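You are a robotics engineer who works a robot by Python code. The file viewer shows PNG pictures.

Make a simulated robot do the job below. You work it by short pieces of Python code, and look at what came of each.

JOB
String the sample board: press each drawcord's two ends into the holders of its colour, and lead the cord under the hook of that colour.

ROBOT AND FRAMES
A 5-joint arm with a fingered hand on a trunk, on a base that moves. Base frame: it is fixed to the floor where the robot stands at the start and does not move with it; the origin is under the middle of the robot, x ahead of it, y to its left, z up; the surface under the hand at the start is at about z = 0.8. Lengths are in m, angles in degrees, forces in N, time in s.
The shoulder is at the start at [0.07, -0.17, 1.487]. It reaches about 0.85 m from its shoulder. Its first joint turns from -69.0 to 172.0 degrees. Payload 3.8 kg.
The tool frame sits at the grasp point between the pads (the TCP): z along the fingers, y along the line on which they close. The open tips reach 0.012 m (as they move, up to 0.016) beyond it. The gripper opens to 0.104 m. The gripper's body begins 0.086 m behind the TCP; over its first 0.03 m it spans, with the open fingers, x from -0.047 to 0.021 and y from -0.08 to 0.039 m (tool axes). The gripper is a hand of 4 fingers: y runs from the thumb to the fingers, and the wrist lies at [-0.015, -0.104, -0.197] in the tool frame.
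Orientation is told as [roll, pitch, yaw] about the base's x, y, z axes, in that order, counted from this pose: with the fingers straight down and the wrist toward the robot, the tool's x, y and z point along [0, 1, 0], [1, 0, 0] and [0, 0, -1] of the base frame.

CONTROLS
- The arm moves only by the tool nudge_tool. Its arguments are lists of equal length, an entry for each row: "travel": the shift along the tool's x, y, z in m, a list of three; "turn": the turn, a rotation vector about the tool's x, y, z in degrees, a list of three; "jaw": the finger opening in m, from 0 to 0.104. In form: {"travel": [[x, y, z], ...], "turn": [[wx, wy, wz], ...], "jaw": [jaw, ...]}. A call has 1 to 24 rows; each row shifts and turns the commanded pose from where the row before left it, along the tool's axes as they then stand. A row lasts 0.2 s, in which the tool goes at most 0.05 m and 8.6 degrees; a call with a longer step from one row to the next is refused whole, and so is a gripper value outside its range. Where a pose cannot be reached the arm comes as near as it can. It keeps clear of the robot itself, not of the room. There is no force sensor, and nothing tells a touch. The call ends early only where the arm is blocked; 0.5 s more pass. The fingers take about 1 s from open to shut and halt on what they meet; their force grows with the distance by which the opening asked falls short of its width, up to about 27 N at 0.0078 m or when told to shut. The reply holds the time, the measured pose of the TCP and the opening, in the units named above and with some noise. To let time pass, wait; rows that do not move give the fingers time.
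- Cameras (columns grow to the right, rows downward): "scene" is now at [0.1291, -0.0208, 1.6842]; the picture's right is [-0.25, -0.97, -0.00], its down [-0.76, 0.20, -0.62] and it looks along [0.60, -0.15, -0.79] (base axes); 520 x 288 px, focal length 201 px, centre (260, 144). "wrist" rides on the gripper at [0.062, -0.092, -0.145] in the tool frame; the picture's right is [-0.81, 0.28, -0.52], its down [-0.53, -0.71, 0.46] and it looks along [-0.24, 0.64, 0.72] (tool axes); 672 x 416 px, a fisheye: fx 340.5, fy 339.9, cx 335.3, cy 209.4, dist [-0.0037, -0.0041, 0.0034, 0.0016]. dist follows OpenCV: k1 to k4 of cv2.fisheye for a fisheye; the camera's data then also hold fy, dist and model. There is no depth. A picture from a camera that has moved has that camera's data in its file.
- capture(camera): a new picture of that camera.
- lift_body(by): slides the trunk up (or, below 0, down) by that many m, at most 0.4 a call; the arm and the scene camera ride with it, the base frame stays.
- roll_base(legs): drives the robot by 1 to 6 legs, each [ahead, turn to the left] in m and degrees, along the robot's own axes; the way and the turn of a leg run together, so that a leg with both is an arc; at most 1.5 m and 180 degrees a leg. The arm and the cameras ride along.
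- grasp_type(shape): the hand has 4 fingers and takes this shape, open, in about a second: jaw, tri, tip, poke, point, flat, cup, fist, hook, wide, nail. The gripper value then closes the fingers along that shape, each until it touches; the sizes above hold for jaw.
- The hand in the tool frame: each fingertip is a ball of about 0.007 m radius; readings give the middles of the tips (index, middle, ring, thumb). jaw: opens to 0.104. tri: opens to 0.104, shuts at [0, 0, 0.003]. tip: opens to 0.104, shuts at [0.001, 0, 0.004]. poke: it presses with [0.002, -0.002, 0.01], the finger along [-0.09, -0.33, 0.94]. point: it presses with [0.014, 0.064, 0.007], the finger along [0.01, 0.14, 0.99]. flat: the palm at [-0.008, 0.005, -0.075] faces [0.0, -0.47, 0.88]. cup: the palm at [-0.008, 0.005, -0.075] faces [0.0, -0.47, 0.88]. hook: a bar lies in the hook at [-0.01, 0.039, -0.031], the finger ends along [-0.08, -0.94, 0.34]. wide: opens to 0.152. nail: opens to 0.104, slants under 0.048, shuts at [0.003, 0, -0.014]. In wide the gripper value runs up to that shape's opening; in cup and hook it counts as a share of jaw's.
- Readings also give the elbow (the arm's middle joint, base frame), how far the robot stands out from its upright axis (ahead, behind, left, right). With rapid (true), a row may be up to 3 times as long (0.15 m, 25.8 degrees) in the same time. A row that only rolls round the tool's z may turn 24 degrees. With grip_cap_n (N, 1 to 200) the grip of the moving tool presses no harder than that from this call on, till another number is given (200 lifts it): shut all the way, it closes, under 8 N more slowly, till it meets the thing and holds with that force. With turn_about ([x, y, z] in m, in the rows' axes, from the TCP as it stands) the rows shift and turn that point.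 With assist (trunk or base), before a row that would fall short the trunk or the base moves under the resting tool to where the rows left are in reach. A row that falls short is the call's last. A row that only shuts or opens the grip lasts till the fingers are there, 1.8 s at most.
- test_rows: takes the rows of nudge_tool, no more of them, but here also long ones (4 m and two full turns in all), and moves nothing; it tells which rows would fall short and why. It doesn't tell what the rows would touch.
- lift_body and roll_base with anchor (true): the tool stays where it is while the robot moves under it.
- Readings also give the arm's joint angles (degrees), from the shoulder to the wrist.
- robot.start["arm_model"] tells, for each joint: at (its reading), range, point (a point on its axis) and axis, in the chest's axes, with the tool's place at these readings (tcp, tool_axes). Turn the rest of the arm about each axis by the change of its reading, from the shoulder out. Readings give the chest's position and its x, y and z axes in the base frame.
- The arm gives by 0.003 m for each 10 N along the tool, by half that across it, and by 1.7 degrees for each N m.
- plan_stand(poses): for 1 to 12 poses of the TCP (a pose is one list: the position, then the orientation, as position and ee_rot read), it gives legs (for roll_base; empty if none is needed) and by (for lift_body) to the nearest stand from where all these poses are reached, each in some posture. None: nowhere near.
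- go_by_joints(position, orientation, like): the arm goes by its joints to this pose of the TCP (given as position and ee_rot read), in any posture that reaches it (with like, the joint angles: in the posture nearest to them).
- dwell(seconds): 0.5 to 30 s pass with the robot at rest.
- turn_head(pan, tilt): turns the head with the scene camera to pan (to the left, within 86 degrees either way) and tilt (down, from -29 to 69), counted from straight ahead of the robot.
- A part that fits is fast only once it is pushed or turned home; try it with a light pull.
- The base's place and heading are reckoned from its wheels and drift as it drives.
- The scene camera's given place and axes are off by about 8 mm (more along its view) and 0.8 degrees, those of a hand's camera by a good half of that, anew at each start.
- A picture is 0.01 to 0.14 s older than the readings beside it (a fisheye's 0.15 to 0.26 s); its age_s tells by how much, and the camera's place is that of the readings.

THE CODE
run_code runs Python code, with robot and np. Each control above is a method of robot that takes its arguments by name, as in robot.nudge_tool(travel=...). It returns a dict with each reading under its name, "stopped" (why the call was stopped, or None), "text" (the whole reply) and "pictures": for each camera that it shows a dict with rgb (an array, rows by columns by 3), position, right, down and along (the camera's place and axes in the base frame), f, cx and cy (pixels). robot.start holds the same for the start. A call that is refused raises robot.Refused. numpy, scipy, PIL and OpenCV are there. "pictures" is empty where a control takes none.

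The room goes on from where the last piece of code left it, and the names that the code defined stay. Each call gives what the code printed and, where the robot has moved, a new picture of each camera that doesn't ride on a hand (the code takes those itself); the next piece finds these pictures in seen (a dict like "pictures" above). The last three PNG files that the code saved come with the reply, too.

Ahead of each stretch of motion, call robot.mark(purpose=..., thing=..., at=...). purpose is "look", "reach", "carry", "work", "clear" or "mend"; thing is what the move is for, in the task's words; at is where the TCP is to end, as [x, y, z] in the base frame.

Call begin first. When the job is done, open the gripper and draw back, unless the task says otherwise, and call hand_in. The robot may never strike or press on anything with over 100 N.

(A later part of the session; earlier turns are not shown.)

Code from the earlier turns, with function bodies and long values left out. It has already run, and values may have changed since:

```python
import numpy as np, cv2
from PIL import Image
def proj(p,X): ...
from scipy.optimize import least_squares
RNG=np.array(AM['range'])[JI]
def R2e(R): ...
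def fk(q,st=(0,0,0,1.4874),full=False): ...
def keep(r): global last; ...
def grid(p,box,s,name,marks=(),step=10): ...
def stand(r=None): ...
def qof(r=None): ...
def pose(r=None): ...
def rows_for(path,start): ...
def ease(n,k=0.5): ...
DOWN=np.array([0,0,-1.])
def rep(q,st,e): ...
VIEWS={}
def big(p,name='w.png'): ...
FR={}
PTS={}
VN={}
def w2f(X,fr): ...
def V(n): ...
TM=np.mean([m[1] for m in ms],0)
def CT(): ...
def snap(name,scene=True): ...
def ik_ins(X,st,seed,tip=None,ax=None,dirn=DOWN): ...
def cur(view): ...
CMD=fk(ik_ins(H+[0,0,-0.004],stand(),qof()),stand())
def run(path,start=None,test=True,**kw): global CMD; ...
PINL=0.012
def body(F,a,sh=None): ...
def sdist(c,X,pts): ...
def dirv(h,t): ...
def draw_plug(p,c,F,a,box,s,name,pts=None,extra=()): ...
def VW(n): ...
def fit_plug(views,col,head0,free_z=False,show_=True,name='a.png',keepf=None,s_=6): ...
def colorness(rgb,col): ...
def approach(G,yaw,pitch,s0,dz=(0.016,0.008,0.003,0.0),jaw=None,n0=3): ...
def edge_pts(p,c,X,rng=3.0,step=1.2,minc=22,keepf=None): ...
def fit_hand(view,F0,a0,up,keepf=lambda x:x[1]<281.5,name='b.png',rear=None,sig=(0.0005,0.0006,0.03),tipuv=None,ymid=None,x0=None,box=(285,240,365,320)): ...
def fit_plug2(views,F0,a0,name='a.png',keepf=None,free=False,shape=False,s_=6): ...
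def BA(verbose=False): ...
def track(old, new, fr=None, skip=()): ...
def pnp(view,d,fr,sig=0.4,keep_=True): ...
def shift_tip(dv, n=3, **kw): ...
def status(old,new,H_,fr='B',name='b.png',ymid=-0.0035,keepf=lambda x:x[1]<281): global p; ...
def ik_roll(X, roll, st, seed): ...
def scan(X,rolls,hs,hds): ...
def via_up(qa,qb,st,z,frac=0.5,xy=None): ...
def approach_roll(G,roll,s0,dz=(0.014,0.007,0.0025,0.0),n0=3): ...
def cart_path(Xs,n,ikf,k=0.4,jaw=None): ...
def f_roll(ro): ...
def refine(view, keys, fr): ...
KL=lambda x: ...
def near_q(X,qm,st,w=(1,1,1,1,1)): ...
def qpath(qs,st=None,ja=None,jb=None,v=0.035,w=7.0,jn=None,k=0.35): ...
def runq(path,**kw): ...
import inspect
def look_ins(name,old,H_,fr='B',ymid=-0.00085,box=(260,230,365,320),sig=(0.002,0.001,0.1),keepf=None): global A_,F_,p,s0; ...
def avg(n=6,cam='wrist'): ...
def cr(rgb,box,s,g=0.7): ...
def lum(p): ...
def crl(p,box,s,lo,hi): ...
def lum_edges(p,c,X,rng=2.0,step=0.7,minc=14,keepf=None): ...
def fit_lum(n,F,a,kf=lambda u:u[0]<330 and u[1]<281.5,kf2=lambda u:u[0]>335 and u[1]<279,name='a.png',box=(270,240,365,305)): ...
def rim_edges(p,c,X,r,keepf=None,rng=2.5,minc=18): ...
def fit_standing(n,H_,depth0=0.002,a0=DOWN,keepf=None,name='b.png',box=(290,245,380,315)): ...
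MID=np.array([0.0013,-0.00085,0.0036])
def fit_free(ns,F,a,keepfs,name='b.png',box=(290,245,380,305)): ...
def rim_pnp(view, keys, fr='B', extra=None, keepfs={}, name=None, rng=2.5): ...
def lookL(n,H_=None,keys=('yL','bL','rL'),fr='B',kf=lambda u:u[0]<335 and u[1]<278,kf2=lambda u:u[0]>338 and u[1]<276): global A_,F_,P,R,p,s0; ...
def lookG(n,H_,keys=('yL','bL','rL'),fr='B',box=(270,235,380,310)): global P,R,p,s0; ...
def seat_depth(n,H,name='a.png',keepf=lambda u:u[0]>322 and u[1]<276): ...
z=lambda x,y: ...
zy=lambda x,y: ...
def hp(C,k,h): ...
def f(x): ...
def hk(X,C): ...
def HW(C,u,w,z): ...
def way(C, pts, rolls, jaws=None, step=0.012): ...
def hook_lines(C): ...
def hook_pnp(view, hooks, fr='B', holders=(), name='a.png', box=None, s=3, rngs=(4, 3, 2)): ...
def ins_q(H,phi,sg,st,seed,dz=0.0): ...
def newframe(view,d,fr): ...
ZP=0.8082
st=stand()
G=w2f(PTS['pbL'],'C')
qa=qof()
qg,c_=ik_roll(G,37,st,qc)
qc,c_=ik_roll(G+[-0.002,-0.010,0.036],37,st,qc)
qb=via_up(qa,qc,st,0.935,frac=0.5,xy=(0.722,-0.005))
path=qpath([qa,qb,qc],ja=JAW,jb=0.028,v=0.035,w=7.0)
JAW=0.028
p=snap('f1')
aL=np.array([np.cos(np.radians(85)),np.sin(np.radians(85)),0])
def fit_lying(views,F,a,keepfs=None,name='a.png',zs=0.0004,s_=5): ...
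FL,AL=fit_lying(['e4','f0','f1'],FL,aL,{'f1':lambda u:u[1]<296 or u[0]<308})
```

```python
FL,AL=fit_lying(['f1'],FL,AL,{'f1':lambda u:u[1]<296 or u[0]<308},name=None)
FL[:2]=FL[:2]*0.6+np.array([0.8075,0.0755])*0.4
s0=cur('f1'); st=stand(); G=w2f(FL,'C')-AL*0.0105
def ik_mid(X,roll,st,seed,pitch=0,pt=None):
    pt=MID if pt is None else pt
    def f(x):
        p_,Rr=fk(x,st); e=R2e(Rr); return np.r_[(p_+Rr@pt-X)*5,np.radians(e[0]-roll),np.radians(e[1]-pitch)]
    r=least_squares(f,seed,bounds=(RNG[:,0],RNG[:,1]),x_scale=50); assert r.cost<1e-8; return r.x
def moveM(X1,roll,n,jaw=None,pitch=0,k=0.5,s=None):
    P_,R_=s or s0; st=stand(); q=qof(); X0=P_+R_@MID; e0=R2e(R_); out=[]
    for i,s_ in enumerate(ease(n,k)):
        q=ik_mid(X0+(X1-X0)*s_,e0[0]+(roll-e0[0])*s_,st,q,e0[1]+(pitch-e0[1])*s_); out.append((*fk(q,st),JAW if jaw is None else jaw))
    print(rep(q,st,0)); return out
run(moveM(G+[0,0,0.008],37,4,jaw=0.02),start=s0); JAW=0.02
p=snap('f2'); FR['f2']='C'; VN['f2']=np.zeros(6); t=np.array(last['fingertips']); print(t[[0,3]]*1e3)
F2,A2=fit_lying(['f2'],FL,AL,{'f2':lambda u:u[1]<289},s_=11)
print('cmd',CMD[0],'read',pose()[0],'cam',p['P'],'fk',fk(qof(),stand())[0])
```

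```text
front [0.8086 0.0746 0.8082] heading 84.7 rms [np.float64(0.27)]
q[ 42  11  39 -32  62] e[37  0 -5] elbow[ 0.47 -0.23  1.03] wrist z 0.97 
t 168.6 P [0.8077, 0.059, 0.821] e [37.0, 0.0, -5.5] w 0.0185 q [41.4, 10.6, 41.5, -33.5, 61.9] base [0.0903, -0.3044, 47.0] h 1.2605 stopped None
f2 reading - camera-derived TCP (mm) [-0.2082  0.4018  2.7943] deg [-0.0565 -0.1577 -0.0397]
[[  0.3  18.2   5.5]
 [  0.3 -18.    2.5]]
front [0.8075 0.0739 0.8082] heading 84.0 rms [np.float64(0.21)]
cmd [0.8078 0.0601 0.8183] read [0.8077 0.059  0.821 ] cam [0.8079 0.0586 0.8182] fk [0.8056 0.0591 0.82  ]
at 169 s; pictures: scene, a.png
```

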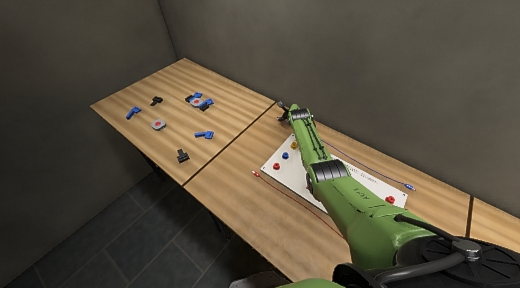

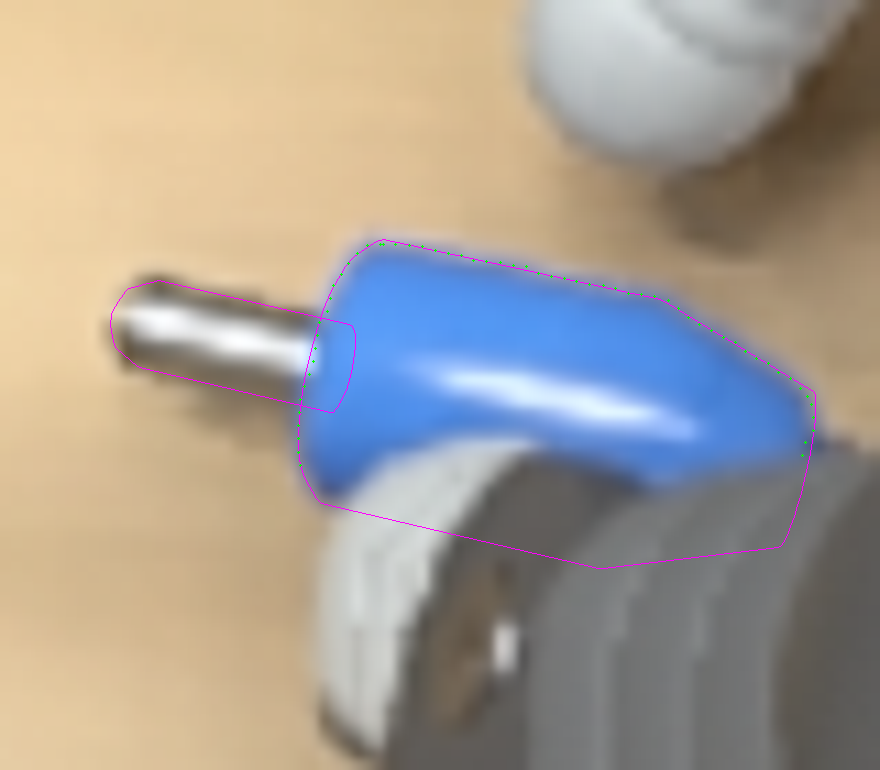

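```python
def avgpose(n,fr):
    p=VIEWS[n]; m=(CMD[0]+p['Pr']+p['Pc']+fk(qof(),stand())[0])/4
    FR[n]=fr; VN[n]=np.r_[0,0,0,m-p['Pc']]; return cur(n)
s0=avgpose('f2','C'); FL,AL=fit_lying(['f2'],F2,A2,{'f2':lambda u:u[1]<289},name=None)
fit_lying(['f2'],FL,AL,{'f2':lambda u:u[1]<289},name=None,zs=0.01)
G=w2f(FL,'C')-AL*0.0105; P,R=s0; print('G-MID',(G-P-R@MID)*1e3)
t=np.array(last['fingertips']); print('tip heights',[(P+R@x)[2]-0.8014 for x in t[[0,3]]])
M2=np.array([0.0005,0.0,0.0038])
path=moveM(G+R@(MID-M2)+[0,0,-0.0003],37,4,jaw=0.015,k=0.7)
run(path,start=s0,test=False); JAW=0.015
p=snap('f3'); s0=avgpose('f3','C'); P,R=s0; t=np.array(last['fingertips']); print(t[[0,3]]*1e3,last['chest axes'][2])
print('cmd',CMD[0],'read',pose()[0],'cam',p['P'],'fk',fk(qof(),stand())[0]); print('tip heights',[(P+R@x)[2]-0.8014 for x in t[[0,3]]])
F3,A3=fit_lying(['f3'],FL,AL,{'f3':lambda u:u[1]<284},s_=11,zs=0.01)
F3,A3=fit_lying(['f3'],FL,AL,{'f3':lambda u:u[1]<284},s_=11)
```

```text
front [0.8075 0.0748 0.8082] heading 84.1 rms [np.float64(0.19)]
front [0.8082 0.075  0.8071] heading 84.1 rms [np.float64(0.22)]
G-MID [-0.2448  0.7426 -9.1082]
tip heights [np.float64(0.013710193788909364), np.float64(0.01620737875532008)]
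q[ 43  10  37 -30  61] e[37  0 -5] elbow[ 0.47 -0.23  1.04] wrist z 0.96 
t 169.8 P [0.8062, 0.06, 0.8113] e [37.0, 0.0, -5.2] w 0.016 q [42.3, 10.4, 38.1, -31.0, 61.4] base [0.0902, -0.3044, 47.0] h 1.2605 stopped None
f3 reading - camera-derived TCP (mm) [-0.1003  0.2261  0.5906] deg [ 0.0355 -0.128  -0.1128]
[[  1.4  11.4   2.7]
 [  0.6 -12.8   2.4]] [-0.0002, -0.0002, 1.0]
cmd [0.8062 0.0605 0.8106] read [0.8062 0.06   0.8113] cam [0.8063 0.0598 0.8107] fk [0.8048 0.0599 0.8114]
tip heights [np.float64(0.008257223109196743), np.float64(0.008068512218501911)]
front [0.8072 0.075  0.8063] heading 84.8 rms [np.float64(0.19)]
front [0.806  0.0745 0.8081] heading 84.4 rms [np.float64(0.22)]
at 170 s; pictures: scene, a.png
```

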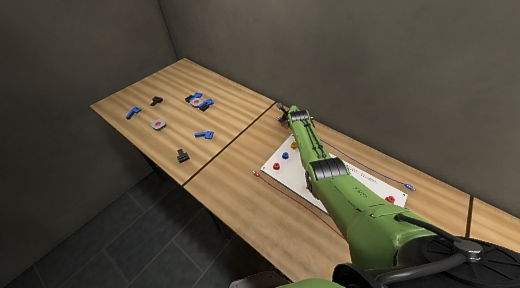

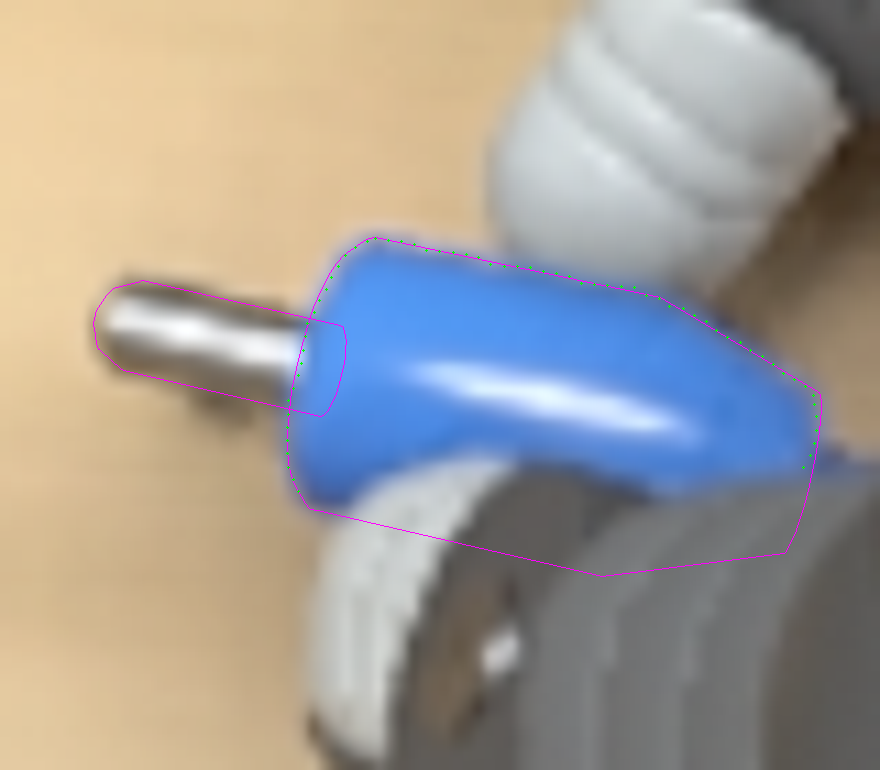

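```python
box=(285,235,375,320)
Image.fromarray(np.vstack([np.hstack([cr(VIEWS[n]['rgb'],box,7,1.0) for n in ns]) for ns in (['f2','f3'],['d12','d24'])])).save('a.png')
for zz in (0.8082,0.8065):
    ZP=zz; F3,A3=fit_lying(['f3'],FL,AL,{'f3':lambda u:u[1]<284},name=None)
    print('plug grip pt in tool',R.T@(w2f(F3,'C')-A3*0.0105-P)*1e3)
ZP=0.8082
```

```text
front [0.806  0.0745 0.8081] heading 84.4 rms [np.float64(0.22)]
plug grip pt in tool [ 0.55   -1.1034  4.0031]
front [0.807  0.075  0.8065] heading 84.7 rms [np.float64(0.18)]
plug grip pt in tool [-0.0247 -0.0636  5.6231]
at 170 s; pictures: a.png
```

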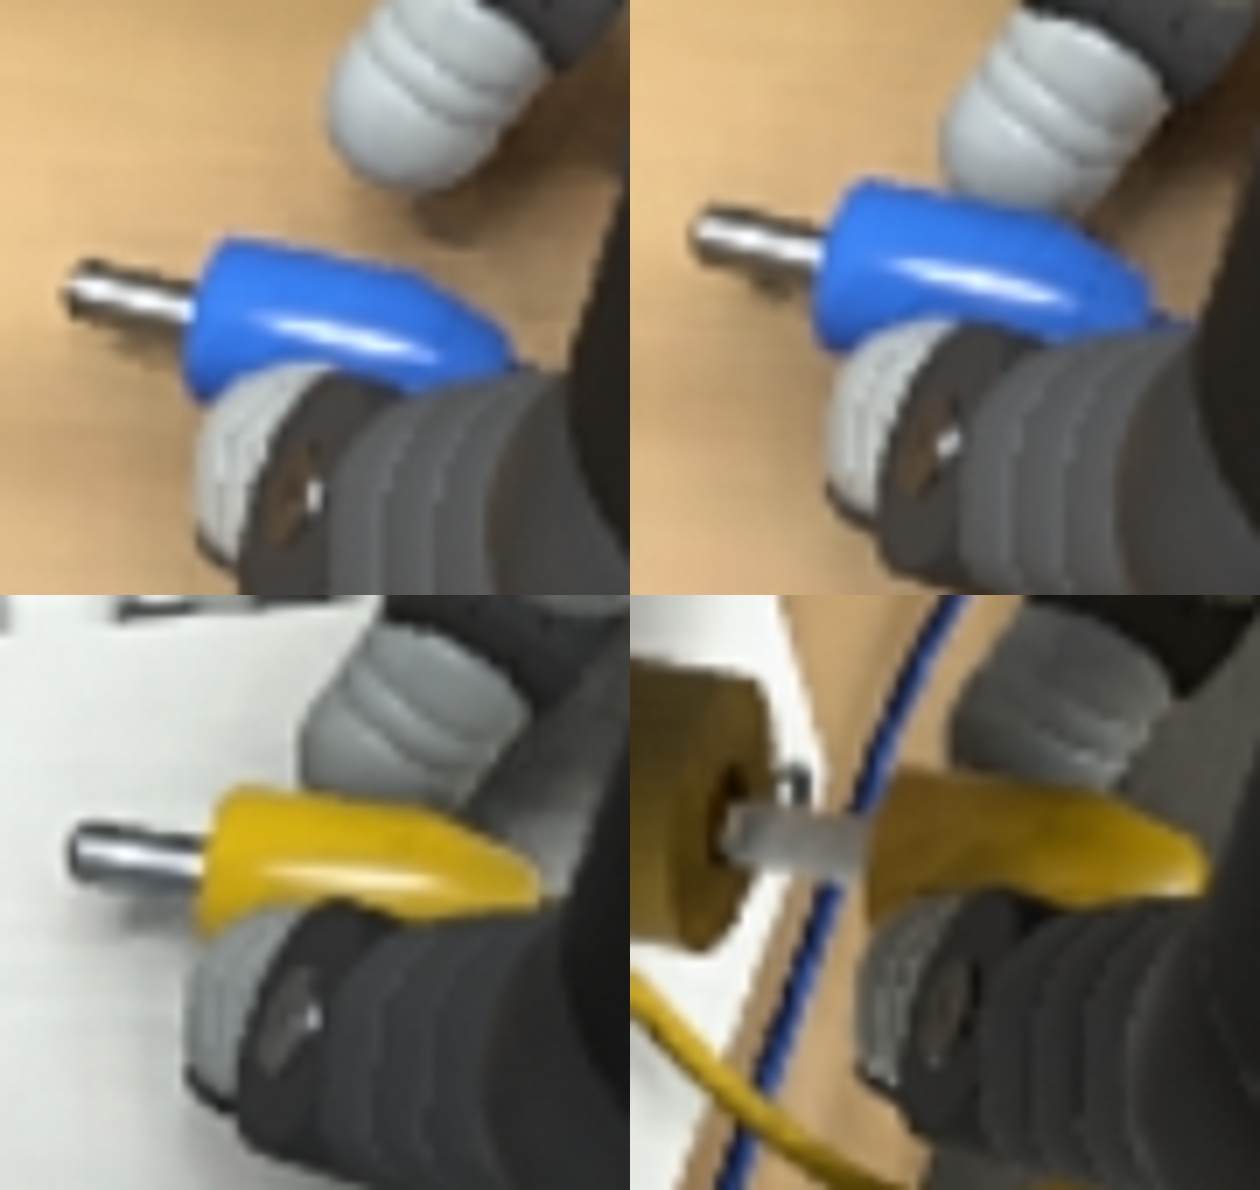

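```python
path=moveM(CMD[0]+CMD[1]@MID+[0,0,-0.002],37,1,s=CMD)
run(path,start=CMD,test=False)
p=snap('f4'); s0=avgpose('f4','C'); P,R=s0; t=np.array(last['fingertips']); print(t[[0,3]]*1e3,last['chest axes'][2])
print('cmd',CMD[0],'read',pose()[0],'cam',p['P'],'fk',fk(qof(),stand())[0])
def shift_px(a,b,box,r=6):
    K=8; A=cv2.resize(VIEWS[a]['rgb'][box[1]:box[3],box[0]:box[2]],None,fx=K,fy=K,interpolation=cv2.INTER_CUBIC)
    B=cv2.resize(VIEWS[b]['rgb'][box[1]-r:box[3]+r,box[0]-r:box[2]+r],None,fx=K,fy=K,interpolation=cv2.INTER_CUBIC)
    _,mx,_,loc=cv2.minMaxLoc(cv2.matchTemplate(B,A,cv2.TM_CCOEFF_NORMED)); return np.array(loc)/K-r,round(mx,3)
print('pin',shift_px('f3','f4',(290,258,322,280)),'index',shift_px('f3','f4',(326,238,362,260)),'thumb',shift_px('f3','f4',(308,288,335,315)))
c=VW('f3'); print('px per mm down',proj(c,F3+[0,0,0.001])-proj(c,F3))
Image.fromarray(np.hstack([cr(VIEWS[n]['rgb'],box,7,1.0) for n in ['f3','f4']])).save('a.png')
```

```text
q[ 43  10  36 -30  61] e[37  0 -5] elbow[ 0.47 -0.23  1.04] wrist z 0.96 
t 170.5 P [0.8074, 0.0592, 0.8116] e [37.2, -0.1, -5.2] w 0.0144 q [42.4, 10.4, 37.8, -30.6, 61.5] base [0.0902, -0.3044, 47.0] h 1.2601 stopped None
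f4 reading - camera-derived TCP (mm) [ 0.866  -0.6042 -0.8929] deg [-0.0083  0.0922 -0.0545]
[[  0.5  12.3   2.9]
 [  1.3 -12.8   3.6]] [-0.0007, -0.0006, 1.0]
cmd [0.8062 0.0605 0.8086] read [0.8074 0.0592 0.8116] cam [0.8065 0.0598 0.8125] fk [0.8067 0.0591 0.8111]
pin (array([-0.375,  0.75 ]), 0.981) index (array([-0.875,  1.875]), 0.991) thumb (array([-0.125, -0.875]), 0.992)
px per mm down [-0.2212 -0.9946]
at 170 s; pictures: scene, a.png
```

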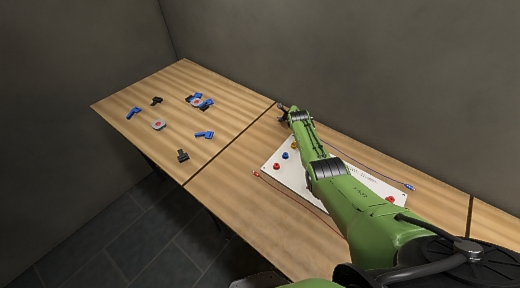

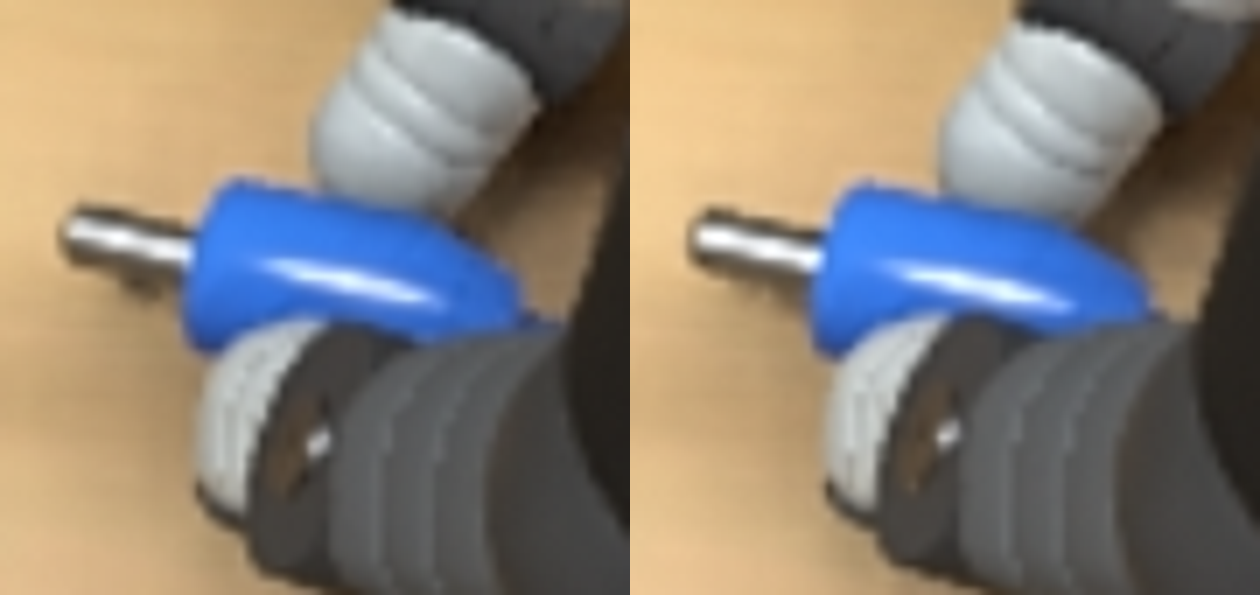

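```python
path=moveM(CMD[0]+CMD[1]@MID+[0,0,0.001],37,1,s=CMD); Pq,Rq,_=path[0]
run([(Pq,Rq,0.0)]*3,start=CMD,test=False,grip_cap_n=10); JAW=0.0
p=snap('f5'); t=np.array(last['fingertips']); print(t[[0,3]]*1e3,last['chest axes'][2])
print('cmd',CMD[0],'read',pose()[0],'cam',p['P'],'fk',fk(qof(),stand())[0])
print('pin',shift_px('f4','f5',(290,258,322,280)),'index',shift_px('f4','f5',(326,238,362,260)),'thumb',shift_px('f4','f5',(308,288,335,315)))
FR['f5']='C'; m=(p['Pr']+p['Pc']+fk(qof(),stand())[0])/3; m[2]=0.8113; VN['f5']=np.r_[0,0,0,m-p['Pc']]; s0=cur('f5'); P,R=s0
F5,A5=fit_lying(['f5'],F3,A3,{'f5':lambda u:u[1]<279 or u[0]<312},s_=11)
FT=R.T@(w2f(F5,'C')-P); AXT=R.T@A5; UP=R.T@[0,0,1.]; TIP=FT+AXT*PINL; mid=(t[0]+t[3])/2
print('FT',FT*1e3,'AXT',AXT,'pinch along',(mid-FT)@AXT*1e3,'plug up',(FT-mid)@UP*1e3,'y',(FT+AXT*((mid-FT)@AXT)-mid)[1]*1e3)
```

```text
q[ 43  10  37 -30  61] e[37  0 -5] elbow[ 0.47 -0.23  1.04] wrist z 0.96 
t 171.6 P [0.8072, 0.0595, 0.8115] e [37.2, -0.1, -5.2] w 0.0117 q [42.4, 10.4, 38.0, -30.8, 61.5] base [0.0903, -0.3044, 47.0] h 1.2601 stopped None
f5 reading - camera-derived TCP (mm) [ 0.84   -0.6186 -0.9672] deg [ 0.0272  0.0281 -0.0601]
[[  1.1  11.1   3.6]
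 [  0.6 -11.5   2. ]] [-0.0004, -0.0004, 1.0]
cmd [0.8062 0.0606 0.8096] read [0.8072 0.0595 0.8115] cam [0.8064 0.0601 0.8125] fk [0.8071 0.0597 0.812 ]
pin (array([ 0.375, -0.75 ]), 0.981) index (array([-0.25 ,  0.375]), 0.993) thumb (array([ 0.75 , -2.125]), 0.985)
front [0.8073 0.0743 0.8082] heading 83.8 rms [np.float64(0.18)]
FT [ 8.7954 -0.8271 10.5929] AXT [0.7966 0.0193 0.6042] pinch along -11.025605093543819 plug up -1.409641523182377 y -0.8395569380417965
at 172 s; pictures: scene, a.png
```

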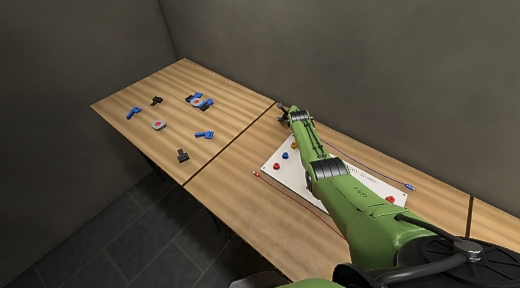

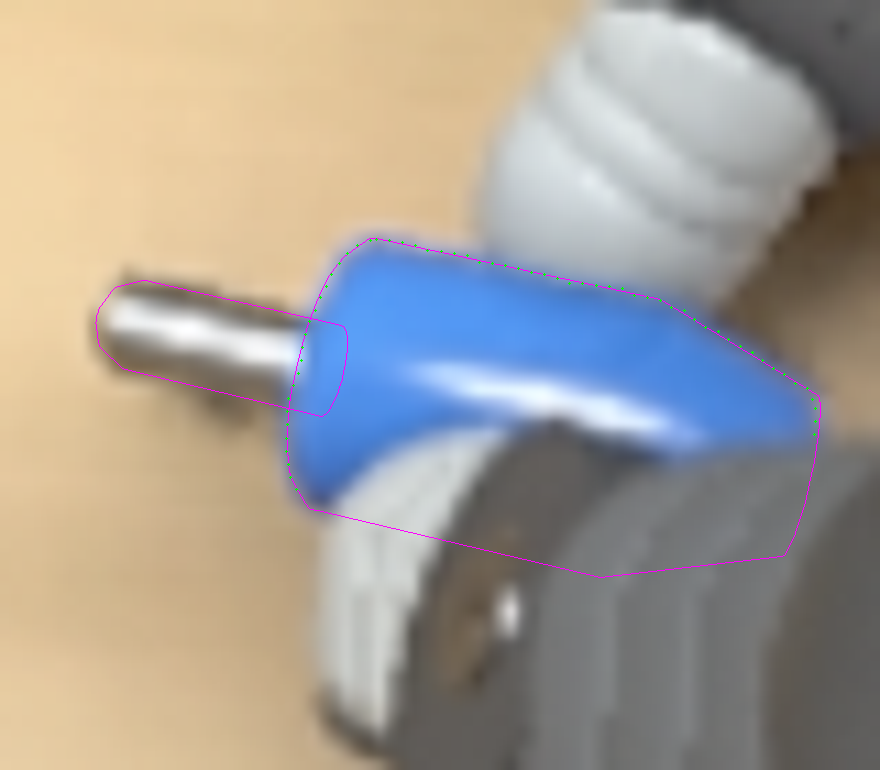

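```python
st=stand(); HBL=w2f(PTS['bL'],'C'); F0,a0=FT.copy(),AXT.copy(); YM=mid[1]
qa=qof(); qe=ik_ins(HBL+[0,0,0.03],st,np.array([-3,4,109,-45,-62.])); print(rep(qe,st,0))
q1=ik_mid(P+R@MID+[-0.002,-0.008,0.03],36,st,qa)
lin=lambda s:qa+(qe-qa)*s
q2=near_q(np.array([0.775,-0.03,0.945]),lin(0.25),st); q3=near_q(np.array([0.69,-0.095,0.985]),lin(0.6),st); q4=near_q(np.array([0.628,-0.072,0.935]),lin(0.93),st)
for q in (q1,q2,q3,q4): print(rep(q,st,0))
path=qpath([qa,q1,q2,q3,q4,qe],v=0.028,w=6.5)
RB_=w2f(PTS['pbR'],'C')+[0.001,0.012,0]
for x in path: rear=x[0]+x[1]@(FT-AXT*0.023); print(x[0].round(3),R2e(x[1]).round(0),'pin',(x[1]@AXT).round(2),'span',np.linalg.norm(rear-RB_).round(3))
print(robot.test_rows(**rows_for(path[:24],fk(qa,st)))['text'])
```

```text
q[  0   4 116 -56 -62] e[-53   1  92] elbow[ 0.3  -0.36  0.92] wrist z 1.02 
q[ 39  11  50 -41  62] e[36  0 -6] elbow[ 0.47 -0.24  1.02] wrist z 0.99 
q[ 17  20  94 -39  30] e[ 12 -36  25] elbow[ 0.43 -0.36  0.96] wrist z 1.04 
q[  3  24 122 -53 -15] e[-43 -26  73] elbow[ 0.39 -0.43  0.95] wrist z 1.08 
q[ -1   8 123 -55 -54] e[-56  -6  89] elbow[ 0.31 -0.39  0.92] wrist z 1.05 
[0.806 0.056 0.831] [36.  0. -6.] pin [ 0.12  0.99 -0.01] span 0.529
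[0.804 0.047 0.85 ] [36. -1. -5.] pin [ 0.11  0.99 -0.03] span 0.521
[0.802 0.035 0.87 ] [34. -5. -3.] pin [ 0.08  1.   -0.05] span 0.511
[0.8   0.024 0.884] [ 33. -10.  -0.] pin [ 0.03  1.   -0.07] span 0.501
[0.798 0.014 0.895] [ 31. -15.   3.] pin [-0.01  1.   -0.1 ] span 0.493
[0.796 0.004 0.905] [ 28. -20.   7.] pin [-0.05  0.99 -0.14] span 0.486
[ 0.792 -0.005  0.917] [ 25. -26.  11.] pin [-0.09  0.98 -0.18] span 0.478
[ 0.786 -0.016  0.929] [ 20. -31.  17.] pin [-0.12  0.96 -0.24] span 0.471
[ 0.778 -0.027  0.941] [ 14. -35.  23.] pin [-0.14  0.94 -0.31] span 0.463
[ 0.768 -0.038  0.954] [  6. -38.  30.] pin [-0.14  0.91 -0.39] span 0.456
[ 0.758 -0.05   0.966] [ -3. -40.  38.] pin [-0.14  0.86 -0.48] span 0.45
[ 0.747 -0.062  0.976] [-12. -39.  46.] pin [-0.13  0.81 -0.57] span 0.443
[ 0.736 -0.076  0.986] [-21. -38.  54.] pin [-0.11  0.74 -0.66] span 0.435
[ 0.723 -0.086  0.99 ] [-29. -35.  60.] pin [-0.09  0.67 -0.74] span 0.43
[ 0.709 -0.092  0.99 ] [-36. -31.  66.] pin [-0.06  0.58 -0.81] span 0.426
[ 0.693 -0.095  0.986] [-42. -27.  72.] pin [-0.04  0.49 -0.87] span 0.425
[ 0.678 -0.094  0.979] [-46. -22.  76.] pin [-0.02  0.4  -0.91] span 0.426
[ 0.662 -0.09   0.97 ] [-50. -17.  81.] pin [ 0.    0.32 -0.95] span 0.43
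[ 0.646 -0.084  0.959] [-53. -13.  85.] pin [ 0.03  0.24 -0.97] span 0.436
[ 0.633 -0.076  0.944] [-55.  -8.  88.] pin [ 0.05  0.16 -0.99] span 0.442
[ 0.624 -0.068  0.924] [-56.  -4.  90.] pin [ 0.05  0.09 -1.  ] span 0.447
[ 0.62  -0.061  0.904] [-54.  -1.  91.] pin [ 0.03  0.03 -1.  ] span 0.45
[ 0.619 -0.056  0.886] [-53.   1.  92.] pin [-0. -0. -1.] span 0.451
every row is in reach
fingertips at the last pose, as now bent (base frame): [[0.621, -0.045, 0.88], [0.578, -0.06, 0.924], [0.582, -0.061, 0.942], [0.62, -0.068, 0.881]]
at 172 s; pictures: scene
```

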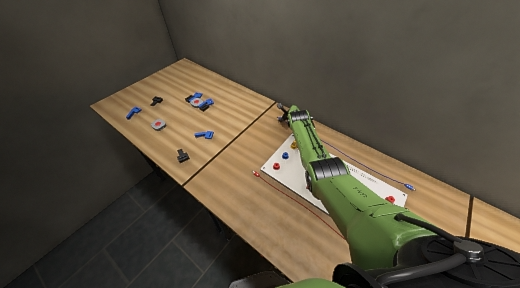

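```python
robot.mark(purpose='carry',thing='blue drawcord, left end',at=path[-1][0].round(3).tolist())
runq(path)
p=snap('f6'); big(p); grid(VIEWS['f6s'],(245,105,425,255),6,'b.png'); print(last['fingertips'][0],last['fingertips'][3])
```

```text
t 176.8 P [0.619, -0.0574, 0.8831] e [-52.9, 1.2, 92.0] w 0.0115 q [-0.5, 3.9, 116.3, -55.4, -62.1] base [0.0902, -0.3044, 47.0] h 1.259 stopped None
f6 reading - camera-derived TCP (mm) [ 0.2118 -2.3737 -0.309 ] deg [-0.0458  0.0216  0.163 ]
[0.0011, 0.0111, 0.0036] [0.0006, -0.0115, 0.002]
at 177 s; pictures: scene, w.png, b.png
```

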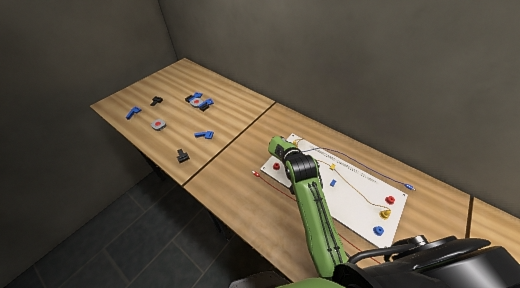

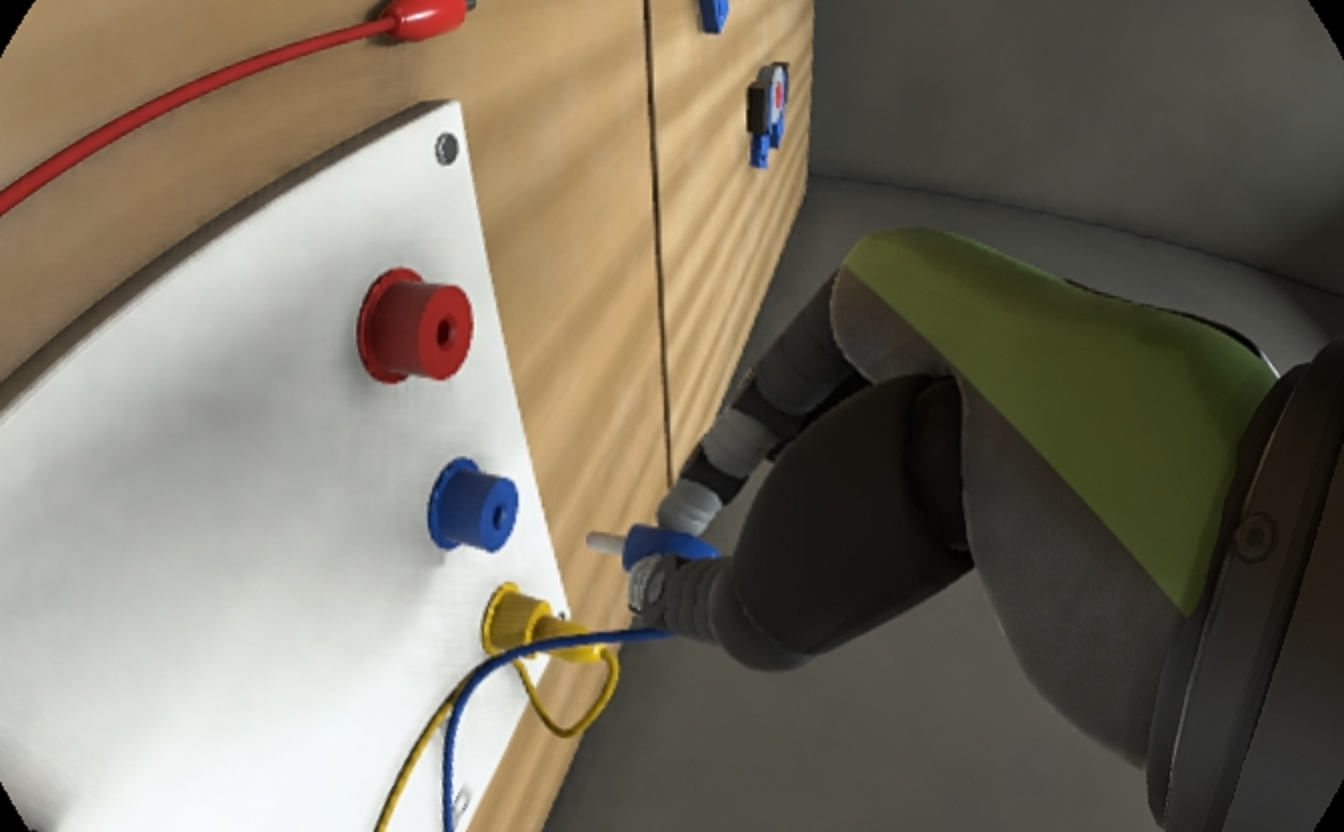

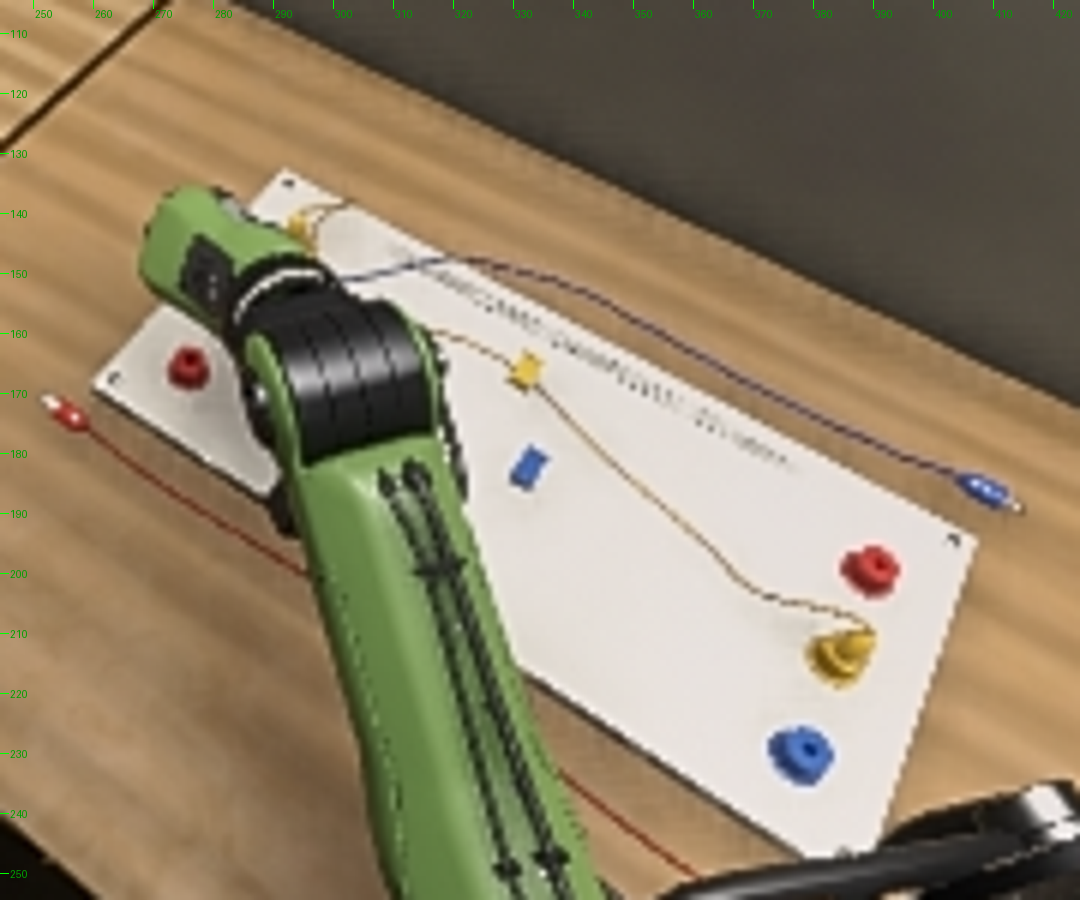

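```python
p=VIEWS['f6']
pnp('f6',{'rL':(223.3,166),'bL':(250,256.5),'s4':(223,74),'c4':(229.3,49.7)},'C'); rim_pnp('f6',['bL','rL'],'C',extra={'s4':(223,74)},name='a.png'); s0=cur('f6'); P,R=s0
kf=lambda u:u[0]<335 and u[1]<279; kf2=lambda u:u[0]>338 and u[1]<277
F_,A_=fit_lum('f6',F0,a0,kf=kf,kf2=kf2,name='b.png')
F_h,A_h=fit_hand('f6',F0,a0,UP,keepf=KL,sig=(0.001,0.0006,0.04),name=None)
for F,A in ((F0,a0),(F_,A_),(F_h,A_h)): print(((P+R@(F+A*PINL)-HBL)*1e3).round(1),(R@A).round(3))
```

```text
f6 pnp n 4 rms px 0.38 shift mm [-2.2 -2.7  0.9]
f6 rim pnp [(76, np.float64(0.29)), (100, np.float64(0.25))] bias 0.01 shift [-1.6 -2.2  0.3] [ 0.01 -0.09  0.11]
f6 axial,lat mm [-0.03 -0.45] turn lat,depth [-1.9 -2.1] axis [ 0.806 -0.028  0.591] rms 0.23
f6 d(mm) [-0.2  0.5 -0. ] deg [ 1.1 -0.6] bias -0.04 centre [ 1.1 -1.5  4.8] axis [ 0.7905 -0.0004  0.6124] tip [18.1 -1.5 17.9] rms 0.22
[-1.9 -0.5 28.3] [ 0.003 -0.001 -1.   ]
[-2.  -1.9 28.4] [-0.011 -0.048 -0.999]
[-1.7 -1.4 28.5] [ 0.014 -0.02  -1.   ]
at 177 s; pictures: a.png, b.png
```

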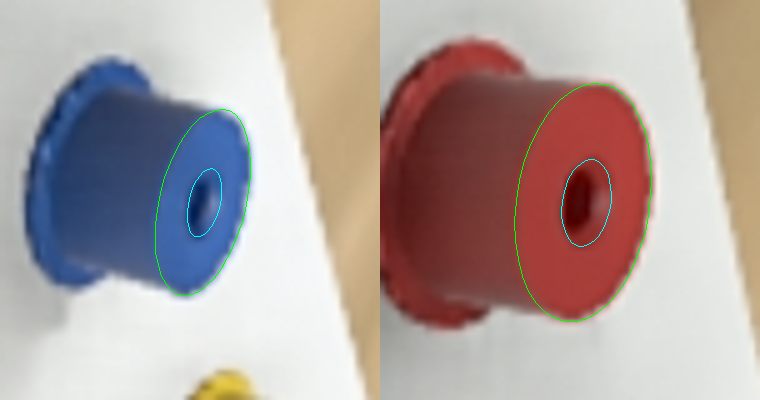

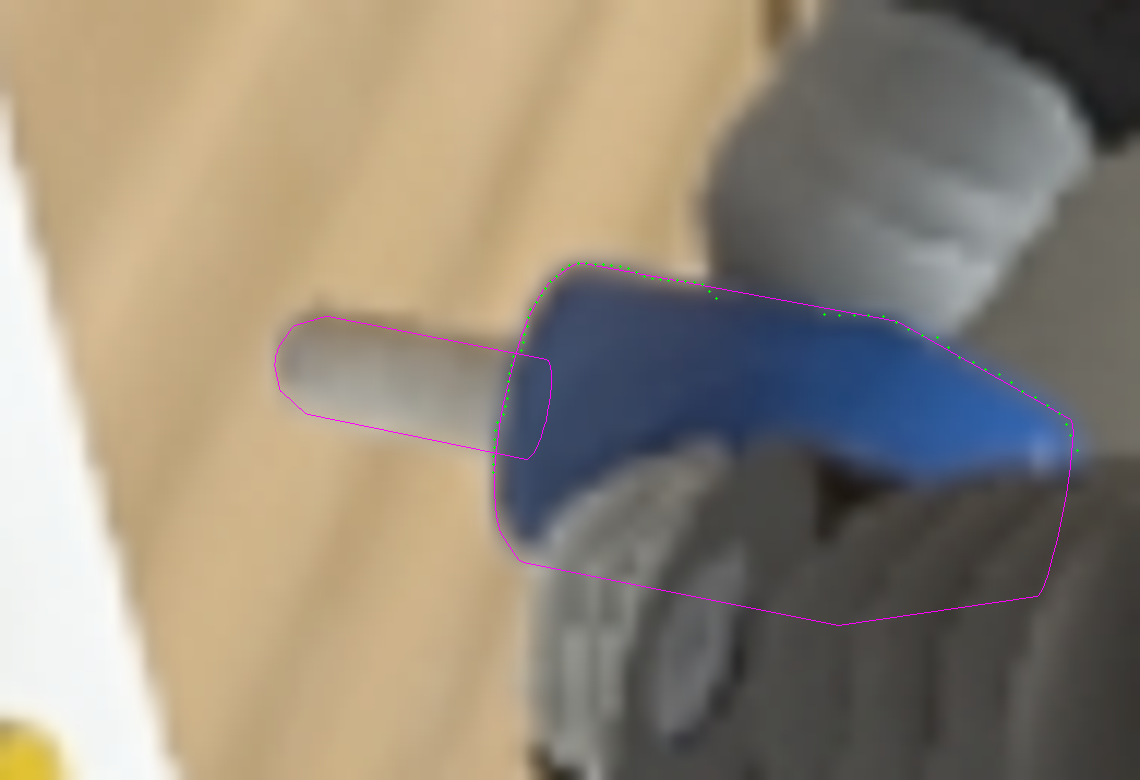

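```python
FT=(F_+F_h)/2; AXT=(A_+A_h); AXT/=np.linalg.norm(AXT); TIP=FT+AXT*PINL
X0=P+R@TIP; X1=HBL+[0,0,0.0035]; d0=R@AXT; st=stand(); q=qof(); path=[]
for s in ease(4,0.5):
    dd=d0+(DOWN-d0)*s; dd/=np.linalg.norm(dd); q=ik_ins(X0+(X1-X0)*s,st,q,dirn=dd); path.append((*fk(q,st),JAW))
print(rep(q,st,0)); run(path,start=s0)
p=snap('f7'); VN['f7']=np.zeros(6); FR['f7']='C'; c=VW('f7'); print({k:proj(c,PTS[k]).round(1) for k in ['bL','rL','s4','c4']}); 
rim_pnp('f7',['bL','rL'],'C',rng=5,name='a.png'); s0=cur('f7'); P,R=s0
F_,A_=fit_lum('f7',FT,AXT,kf=kf,kf2=kf2,name='b.png')
for F,A in ((FT,AXT),(F_,A_)): print(((P+R@(F+A*PINL)-HBL)*1e3).round(1),(R@A).round(3))
big(p)
```

```text
q[ -2   4 112 -48 -61] e[-53  -1  91] elbow[ 0.29 -0.37  0.92] wrist z 0.99 
t 178.2 P [0.62, -0.0566, 0.8583] e [-52.8, -0.5, 91.4] w 0.0115 q [-2.0, 4.0, 111.7, -48.2, -60.5] base [0.0903, -0.3044, 47.0] h 1.2589 stopped None
f7 reading - camera-derived TCP (mm) [ 0.5064 -1.6657  0.3003] deg [0.0862 0.075  0.0789]
{'bL': array([288.2, 269.2]), 'rL': array([267.7, 174.1]), 's4': array([260.6,  71.9]), 'c4': array([265.6,  44. ])}
f7 rim pnp [(46, np.float64(0.35)), (63, np.float64(0.34))] bias 0.11 shift [ 0.6 -0.2 -0. ] [-0.01 -0.11  0.02]
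f7 axial,lat mm [ 0.01 -0.05] turn lat,depth [-0.3  0.4] axis [ 0.793 -0.015  0.61 ] rms 0.27
[1.2 0.9 2.7] [ 0.    -0.007 -1.   ]
[1.4 0.9 2.7] [ 0.01  -0.008 -1.   ]
at 178 s; pictures: scene, a.png, b.png, w.png
```

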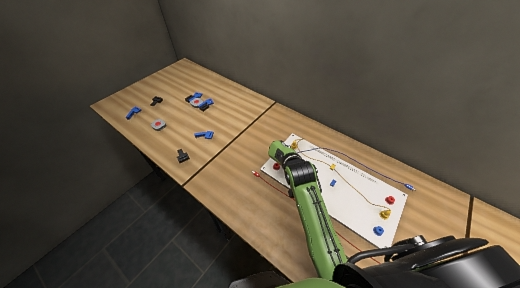

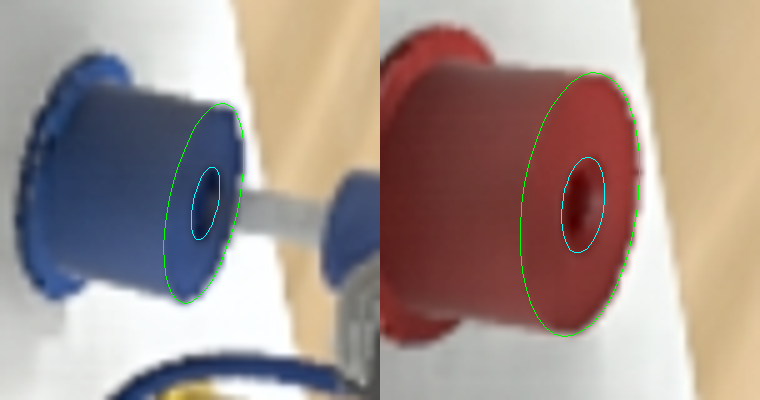

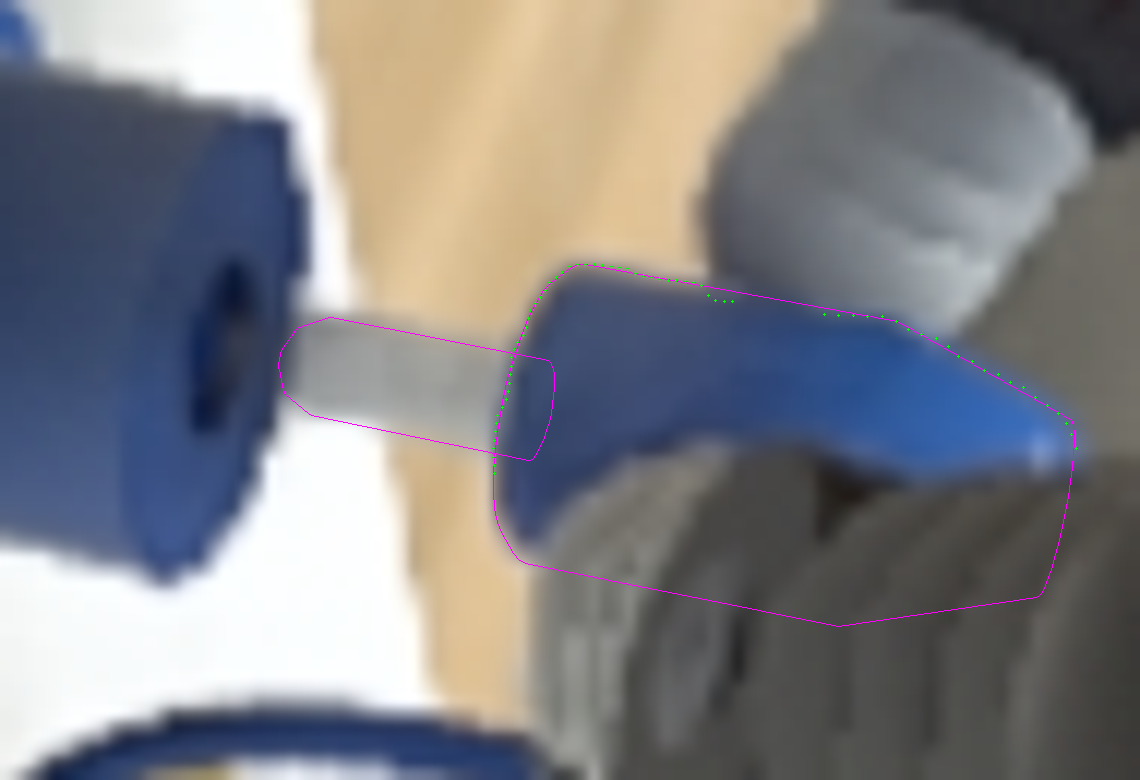

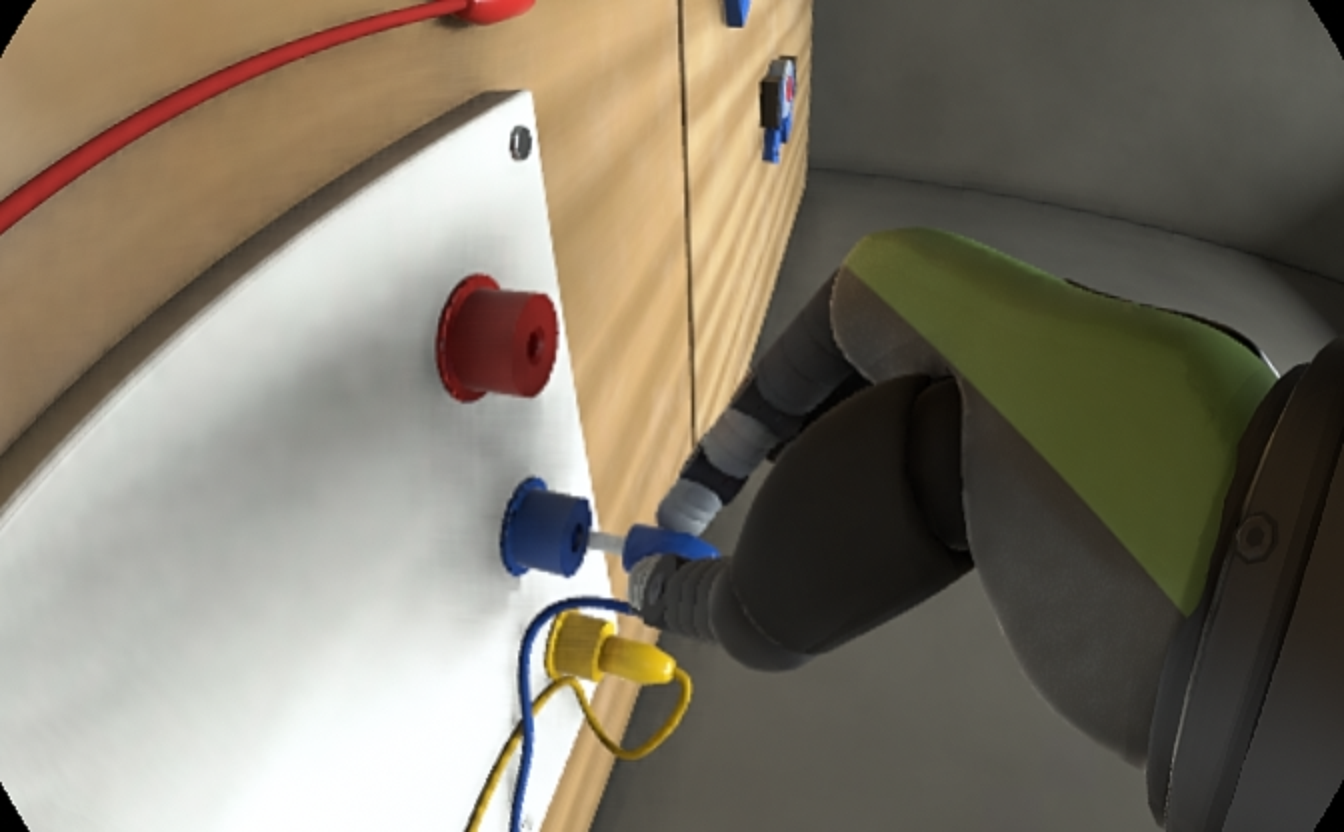

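```python
grid(p,(245,35,280,90),14,'a.png',[tuple(proj(VW('f7'),PTS[k])) for k in ('s4','c4')])
grid(VIEWS['f6'],(205,35,240,90),14,'b.png',[tuple(proj(VW('f6'),PTS[k])) for k in ('s4','c4')])
def blobc(p,u,v,r=8):
    g=lum(p); u0,v0=int(round(u)),int(round(v)); s=g[v0-r:v0+r+1,u0-r:u0+r+1]; bg=np.percentile(s,85); m=(s<bg*0.8).astype(np.uint8)
    n,l,st_,c=cv2.connectedComponentsWithStats(m); i=1+np.argmin(np.linalg.norm(c[1:]-r,axis=1)); pts=np.argwhere(l==i)[:,::-1].astype(np.float32)
    h=cv2.convexHull(pts); M=cv2.moments(h); return (u0-r+M['m10']/M['m00'],v0-r+M['m01']/M['m00'])
print(blobc(p,260,71.5,10),blobc(VIEWS['f6'],223,74,10))
rim_pnp('f7',['bL','rL'],'C',extra={'s4':blobc(p,260,71.5,10)}); s0=cur('f7'); P,R=s0
print(((P+R@TIP-HBL)*1e3).round(1),'by command',((CMD[0]+CMD[1]@TIP-HBL)*1e3).round(1),'by reading',((pose()[0]+pose()[1]@TIP-HBL)*1e3).round(1))
```

```text
(259.67088607594934, 71.4957805907173) (222.82529474812432, 74.08360128617363)
f7 rim pnp [(46, np.float64(0.35)), (62, np.float64(0.34))] bias 0.18 shift [ 0.3 -0.6  0.3] [ 0.01 -0.04  0.05]
[0.8 0.6 2.9] by command [-0.  -0.   3.5] by reading [ 1.  -0.6  2.7]
at 178 s; pictures: a.png, b.png
```

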